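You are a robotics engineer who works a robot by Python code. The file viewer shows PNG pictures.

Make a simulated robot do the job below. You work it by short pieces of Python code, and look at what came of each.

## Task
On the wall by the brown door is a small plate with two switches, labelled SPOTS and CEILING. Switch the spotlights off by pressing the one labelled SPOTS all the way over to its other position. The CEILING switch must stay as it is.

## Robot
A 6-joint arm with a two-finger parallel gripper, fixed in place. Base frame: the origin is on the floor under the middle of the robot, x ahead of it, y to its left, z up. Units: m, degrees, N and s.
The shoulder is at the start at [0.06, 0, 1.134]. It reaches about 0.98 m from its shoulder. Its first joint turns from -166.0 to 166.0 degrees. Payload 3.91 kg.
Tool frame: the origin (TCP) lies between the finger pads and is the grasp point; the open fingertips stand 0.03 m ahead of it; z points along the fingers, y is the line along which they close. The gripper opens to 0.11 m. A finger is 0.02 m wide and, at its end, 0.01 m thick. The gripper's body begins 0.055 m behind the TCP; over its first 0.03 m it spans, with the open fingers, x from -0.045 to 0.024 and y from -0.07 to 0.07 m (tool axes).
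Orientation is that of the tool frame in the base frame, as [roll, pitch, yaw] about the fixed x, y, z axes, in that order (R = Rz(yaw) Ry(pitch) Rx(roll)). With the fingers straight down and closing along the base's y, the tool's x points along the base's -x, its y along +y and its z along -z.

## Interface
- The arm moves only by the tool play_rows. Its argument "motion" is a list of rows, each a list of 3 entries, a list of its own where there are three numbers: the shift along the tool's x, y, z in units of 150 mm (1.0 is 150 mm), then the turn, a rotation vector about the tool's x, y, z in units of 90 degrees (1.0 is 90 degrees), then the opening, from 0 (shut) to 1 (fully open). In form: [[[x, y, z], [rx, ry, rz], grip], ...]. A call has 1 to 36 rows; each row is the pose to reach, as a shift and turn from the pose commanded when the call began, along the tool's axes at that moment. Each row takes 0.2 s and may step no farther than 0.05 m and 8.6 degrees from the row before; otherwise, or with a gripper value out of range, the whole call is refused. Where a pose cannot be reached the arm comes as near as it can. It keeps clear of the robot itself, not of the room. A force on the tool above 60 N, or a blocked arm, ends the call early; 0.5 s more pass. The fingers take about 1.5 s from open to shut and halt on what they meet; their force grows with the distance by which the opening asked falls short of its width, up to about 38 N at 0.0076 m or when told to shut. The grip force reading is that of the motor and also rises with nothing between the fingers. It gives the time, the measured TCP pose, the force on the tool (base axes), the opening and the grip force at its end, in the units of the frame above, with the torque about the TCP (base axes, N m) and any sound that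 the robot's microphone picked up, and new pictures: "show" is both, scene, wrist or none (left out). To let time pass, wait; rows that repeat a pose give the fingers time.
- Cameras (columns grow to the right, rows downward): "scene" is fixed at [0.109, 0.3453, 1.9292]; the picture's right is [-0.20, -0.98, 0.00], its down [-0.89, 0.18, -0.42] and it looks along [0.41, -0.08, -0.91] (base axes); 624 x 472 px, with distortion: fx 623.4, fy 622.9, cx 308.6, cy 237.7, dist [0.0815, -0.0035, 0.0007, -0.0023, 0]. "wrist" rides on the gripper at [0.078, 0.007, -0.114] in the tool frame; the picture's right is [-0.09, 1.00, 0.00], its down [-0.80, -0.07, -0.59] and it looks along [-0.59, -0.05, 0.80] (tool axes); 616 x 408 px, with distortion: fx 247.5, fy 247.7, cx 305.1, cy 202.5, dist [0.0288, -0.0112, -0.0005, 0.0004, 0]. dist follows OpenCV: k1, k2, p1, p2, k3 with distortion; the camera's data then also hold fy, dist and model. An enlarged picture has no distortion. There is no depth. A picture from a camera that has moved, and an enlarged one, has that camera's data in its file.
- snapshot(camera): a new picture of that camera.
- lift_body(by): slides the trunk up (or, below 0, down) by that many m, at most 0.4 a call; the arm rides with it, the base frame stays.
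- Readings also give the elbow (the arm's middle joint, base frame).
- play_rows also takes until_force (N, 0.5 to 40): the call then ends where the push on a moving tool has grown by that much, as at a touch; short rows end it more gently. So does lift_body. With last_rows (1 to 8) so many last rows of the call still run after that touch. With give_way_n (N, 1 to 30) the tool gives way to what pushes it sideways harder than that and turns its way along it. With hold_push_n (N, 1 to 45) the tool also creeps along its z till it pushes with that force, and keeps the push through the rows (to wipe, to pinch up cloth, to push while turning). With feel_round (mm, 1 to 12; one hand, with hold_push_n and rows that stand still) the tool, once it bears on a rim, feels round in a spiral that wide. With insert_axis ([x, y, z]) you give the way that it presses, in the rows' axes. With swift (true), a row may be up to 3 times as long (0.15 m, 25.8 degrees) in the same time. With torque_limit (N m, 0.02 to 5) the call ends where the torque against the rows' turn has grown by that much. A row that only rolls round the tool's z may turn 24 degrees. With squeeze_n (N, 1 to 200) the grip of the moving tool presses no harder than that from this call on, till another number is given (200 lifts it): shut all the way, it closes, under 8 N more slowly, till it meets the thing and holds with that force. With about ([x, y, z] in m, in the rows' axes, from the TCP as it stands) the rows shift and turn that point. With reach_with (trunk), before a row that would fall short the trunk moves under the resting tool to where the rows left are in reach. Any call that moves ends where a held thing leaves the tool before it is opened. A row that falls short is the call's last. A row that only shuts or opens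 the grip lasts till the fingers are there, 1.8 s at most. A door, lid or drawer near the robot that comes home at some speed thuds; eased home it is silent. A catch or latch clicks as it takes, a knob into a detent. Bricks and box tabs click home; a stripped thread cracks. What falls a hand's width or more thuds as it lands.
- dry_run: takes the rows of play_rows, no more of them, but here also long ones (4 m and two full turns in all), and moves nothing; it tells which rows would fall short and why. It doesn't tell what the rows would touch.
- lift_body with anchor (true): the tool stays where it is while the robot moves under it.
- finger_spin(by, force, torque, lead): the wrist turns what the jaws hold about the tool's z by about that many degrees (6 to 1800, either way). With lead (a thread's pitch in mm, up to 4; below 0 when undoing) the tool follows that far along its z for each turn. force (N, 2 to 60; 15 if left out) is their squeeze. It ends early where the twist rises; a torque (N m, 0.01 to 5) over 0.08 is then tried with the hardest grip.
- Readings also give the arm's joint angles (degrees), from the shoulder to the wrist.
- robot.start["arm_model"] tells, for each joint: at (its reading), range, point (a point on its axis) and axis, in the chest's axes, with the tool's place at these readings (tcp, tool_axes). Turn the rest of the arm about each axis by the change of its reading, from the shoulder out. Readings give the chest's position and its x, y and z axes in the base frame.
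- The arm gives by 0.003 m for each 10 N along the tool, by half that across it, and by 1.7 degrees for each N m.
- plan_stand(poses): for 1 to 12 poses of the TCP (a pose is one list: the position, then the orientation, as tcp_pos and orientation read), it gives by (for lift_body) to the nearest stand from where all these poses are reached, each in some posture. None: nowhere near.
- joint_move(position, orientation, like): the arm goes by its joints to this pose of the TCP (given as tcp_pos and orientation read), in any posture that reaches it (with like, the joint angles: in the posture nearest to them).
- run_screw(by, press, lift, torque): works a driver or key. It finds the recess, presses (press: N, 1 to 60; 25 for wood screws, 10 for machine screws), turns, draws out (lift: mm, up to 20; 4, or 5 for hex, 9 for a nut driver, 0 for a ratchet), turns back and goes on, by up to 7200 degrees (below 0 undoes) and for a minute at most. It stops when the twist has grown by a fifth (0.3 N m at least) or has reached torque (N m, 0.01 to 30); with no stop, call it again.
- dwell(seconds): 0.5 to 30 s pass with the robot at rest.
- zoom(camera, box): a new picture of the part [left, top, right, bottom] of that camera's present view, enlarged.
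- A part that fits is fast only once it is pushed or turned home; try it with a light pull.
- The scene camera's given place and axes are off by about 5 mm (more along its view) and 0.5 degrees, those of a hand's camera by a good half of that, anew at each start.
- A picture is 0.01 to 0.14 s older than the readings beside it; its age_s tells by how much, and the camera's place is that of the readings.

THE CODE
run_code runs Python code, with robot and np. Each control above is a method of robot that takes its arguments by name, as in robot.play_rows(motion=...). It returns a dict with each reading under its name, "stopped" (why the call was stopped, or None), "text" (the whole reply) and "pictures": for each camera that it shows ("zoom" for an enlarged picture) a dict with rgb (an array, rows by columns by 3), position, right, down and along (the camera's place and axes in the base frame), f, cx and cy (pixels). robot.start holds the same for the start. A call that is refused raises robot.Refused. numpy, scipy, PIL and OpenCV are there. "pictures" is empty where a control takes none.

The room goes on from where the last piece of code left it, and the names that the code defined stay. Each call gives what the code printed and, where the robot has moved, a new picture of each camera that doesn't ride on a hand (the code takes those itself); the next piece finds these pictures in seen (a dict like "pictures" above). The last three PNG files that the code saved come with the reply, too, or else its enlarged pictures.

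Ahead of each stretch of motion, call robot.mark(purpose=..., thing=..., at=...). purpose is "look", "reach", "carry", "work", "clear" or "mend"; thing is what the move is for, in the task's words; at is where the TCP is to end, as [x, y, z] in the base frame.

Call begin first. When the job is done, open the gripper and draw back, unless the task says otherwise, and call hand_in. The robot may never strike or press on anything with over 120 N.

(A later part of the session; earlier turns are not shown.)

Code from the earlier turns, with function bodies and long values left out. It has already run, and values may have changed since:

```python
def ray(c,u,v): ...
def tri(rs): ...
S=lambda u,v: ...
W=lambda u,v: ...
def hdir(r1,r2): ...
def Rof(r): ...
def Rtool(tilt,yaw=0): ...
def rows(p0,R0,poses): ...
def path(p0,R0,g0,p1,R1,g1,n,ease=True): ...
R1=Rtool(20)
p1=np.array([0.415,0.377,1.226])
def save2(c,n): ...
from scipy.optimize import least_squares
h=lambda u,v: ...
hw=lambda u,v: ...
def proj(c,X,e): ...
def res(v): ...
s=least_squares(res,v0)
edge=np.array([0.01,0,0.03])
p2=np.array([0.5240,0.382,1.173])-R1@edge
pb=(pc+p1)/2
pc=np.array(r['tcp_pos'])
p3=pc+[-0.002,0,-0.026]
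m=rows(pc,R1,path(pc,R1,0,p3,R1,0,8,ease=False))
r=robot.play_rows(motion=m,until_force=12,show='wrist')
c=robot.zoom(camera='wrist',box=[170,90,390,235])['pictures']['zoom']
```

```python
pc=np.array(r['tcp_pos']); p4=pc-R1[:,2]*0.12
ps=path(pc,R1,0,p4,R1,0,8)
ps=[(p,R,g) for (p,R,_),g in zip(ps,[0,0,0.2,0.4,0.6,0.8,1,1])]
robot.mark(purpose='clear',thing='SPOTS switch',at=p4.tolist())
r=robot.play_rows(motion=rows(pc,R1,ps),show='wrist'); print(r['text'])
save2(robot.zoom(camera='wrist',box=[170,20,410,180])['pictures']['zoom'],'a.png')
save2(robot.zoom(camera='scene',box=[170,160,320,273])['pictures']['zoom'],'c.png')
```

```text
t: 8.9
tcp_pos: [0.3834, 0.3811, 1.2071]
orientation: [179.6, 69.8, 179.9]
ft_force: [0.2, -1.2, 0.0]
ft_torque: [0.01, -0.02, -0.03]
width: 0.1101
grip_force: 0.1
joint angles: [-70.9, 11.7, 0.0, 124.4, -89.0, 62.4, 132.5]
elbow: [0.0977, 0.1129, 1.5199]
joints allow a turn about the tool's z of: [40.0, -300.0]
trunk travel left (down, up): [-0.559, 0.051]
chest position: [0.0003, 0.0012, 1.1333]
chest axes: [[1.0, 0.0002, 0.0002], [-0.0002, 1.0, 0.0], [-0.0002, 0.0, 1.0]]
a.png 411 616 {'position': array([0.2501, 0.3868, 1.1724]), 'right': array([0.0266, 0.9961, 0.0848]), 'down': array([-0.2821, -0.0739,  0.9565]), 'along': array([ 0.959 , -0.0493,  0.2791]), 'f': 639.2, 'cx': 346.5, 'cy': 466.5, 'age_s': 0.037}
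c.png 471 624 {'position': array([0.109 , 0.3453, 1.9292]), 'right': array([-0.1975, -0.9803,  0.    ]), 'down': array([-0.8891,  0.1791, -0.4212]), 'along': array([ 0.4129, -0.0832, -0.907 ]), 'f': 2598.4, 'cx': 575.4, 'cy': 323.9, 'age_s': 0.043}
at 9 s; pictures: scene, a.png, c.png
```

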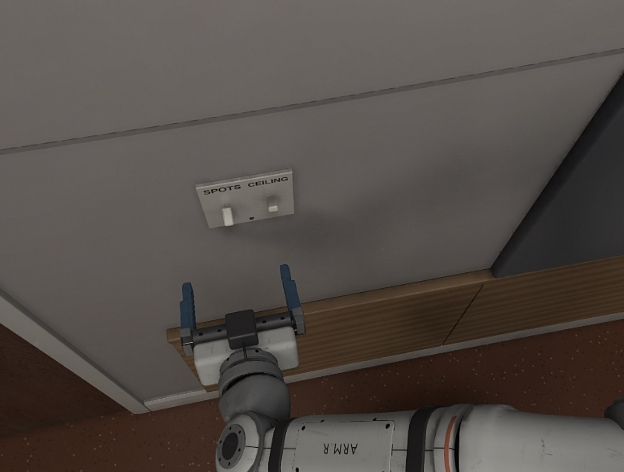

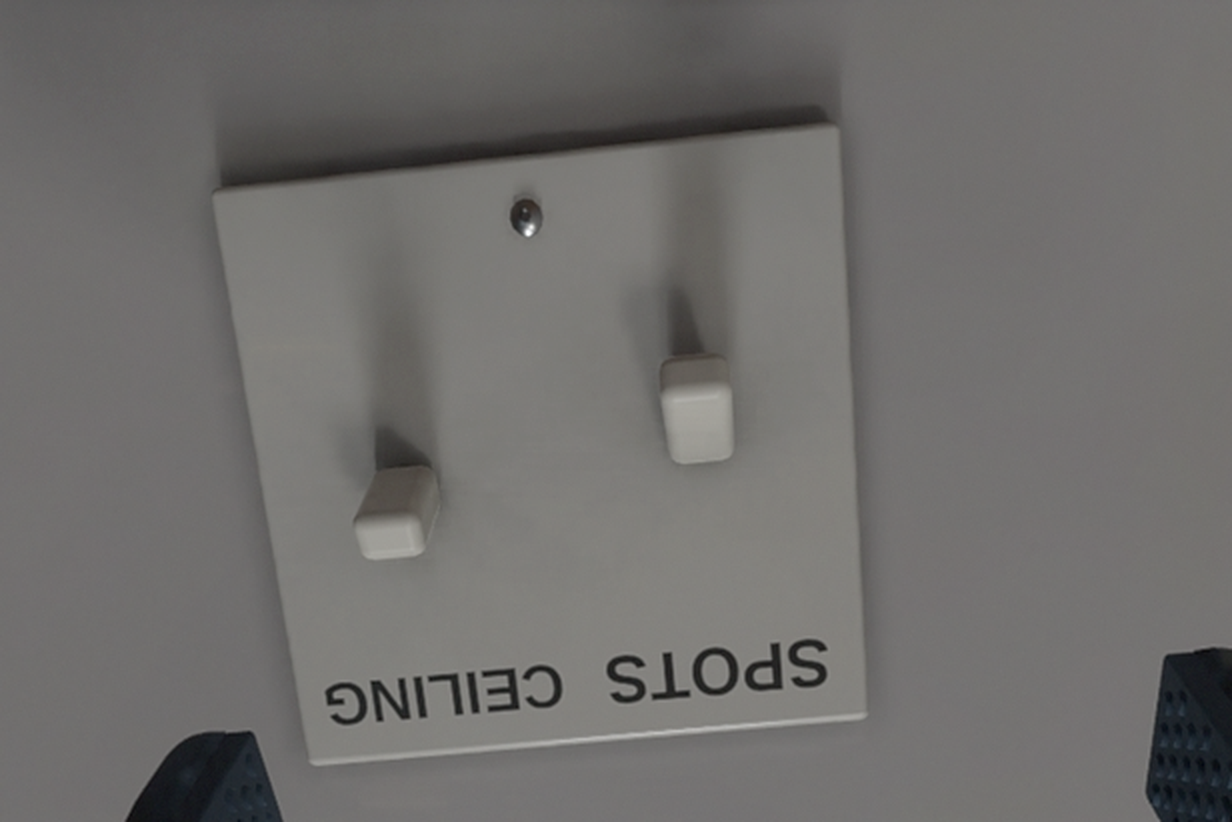

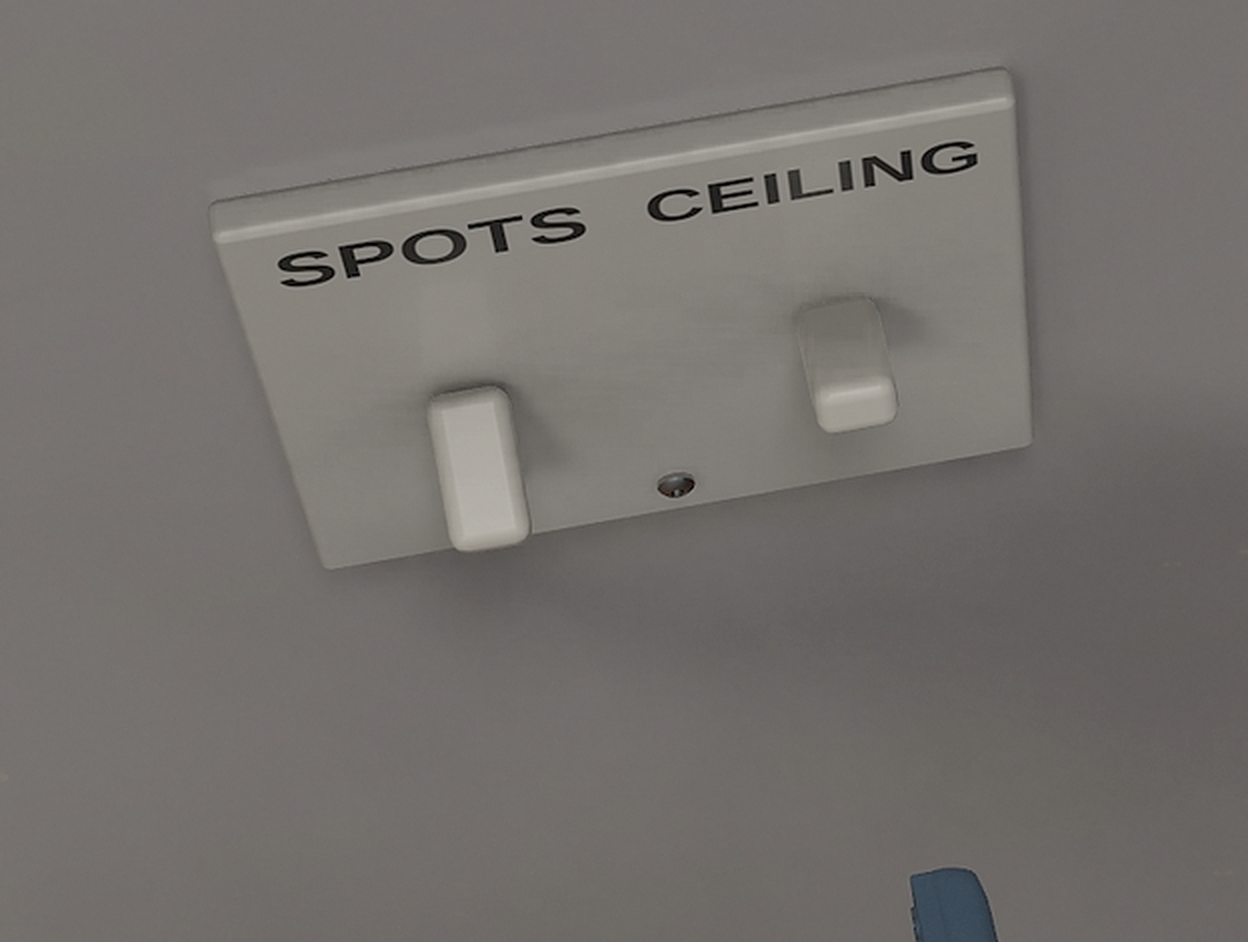

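Request:
hand_in()

```text
Handed in.
```

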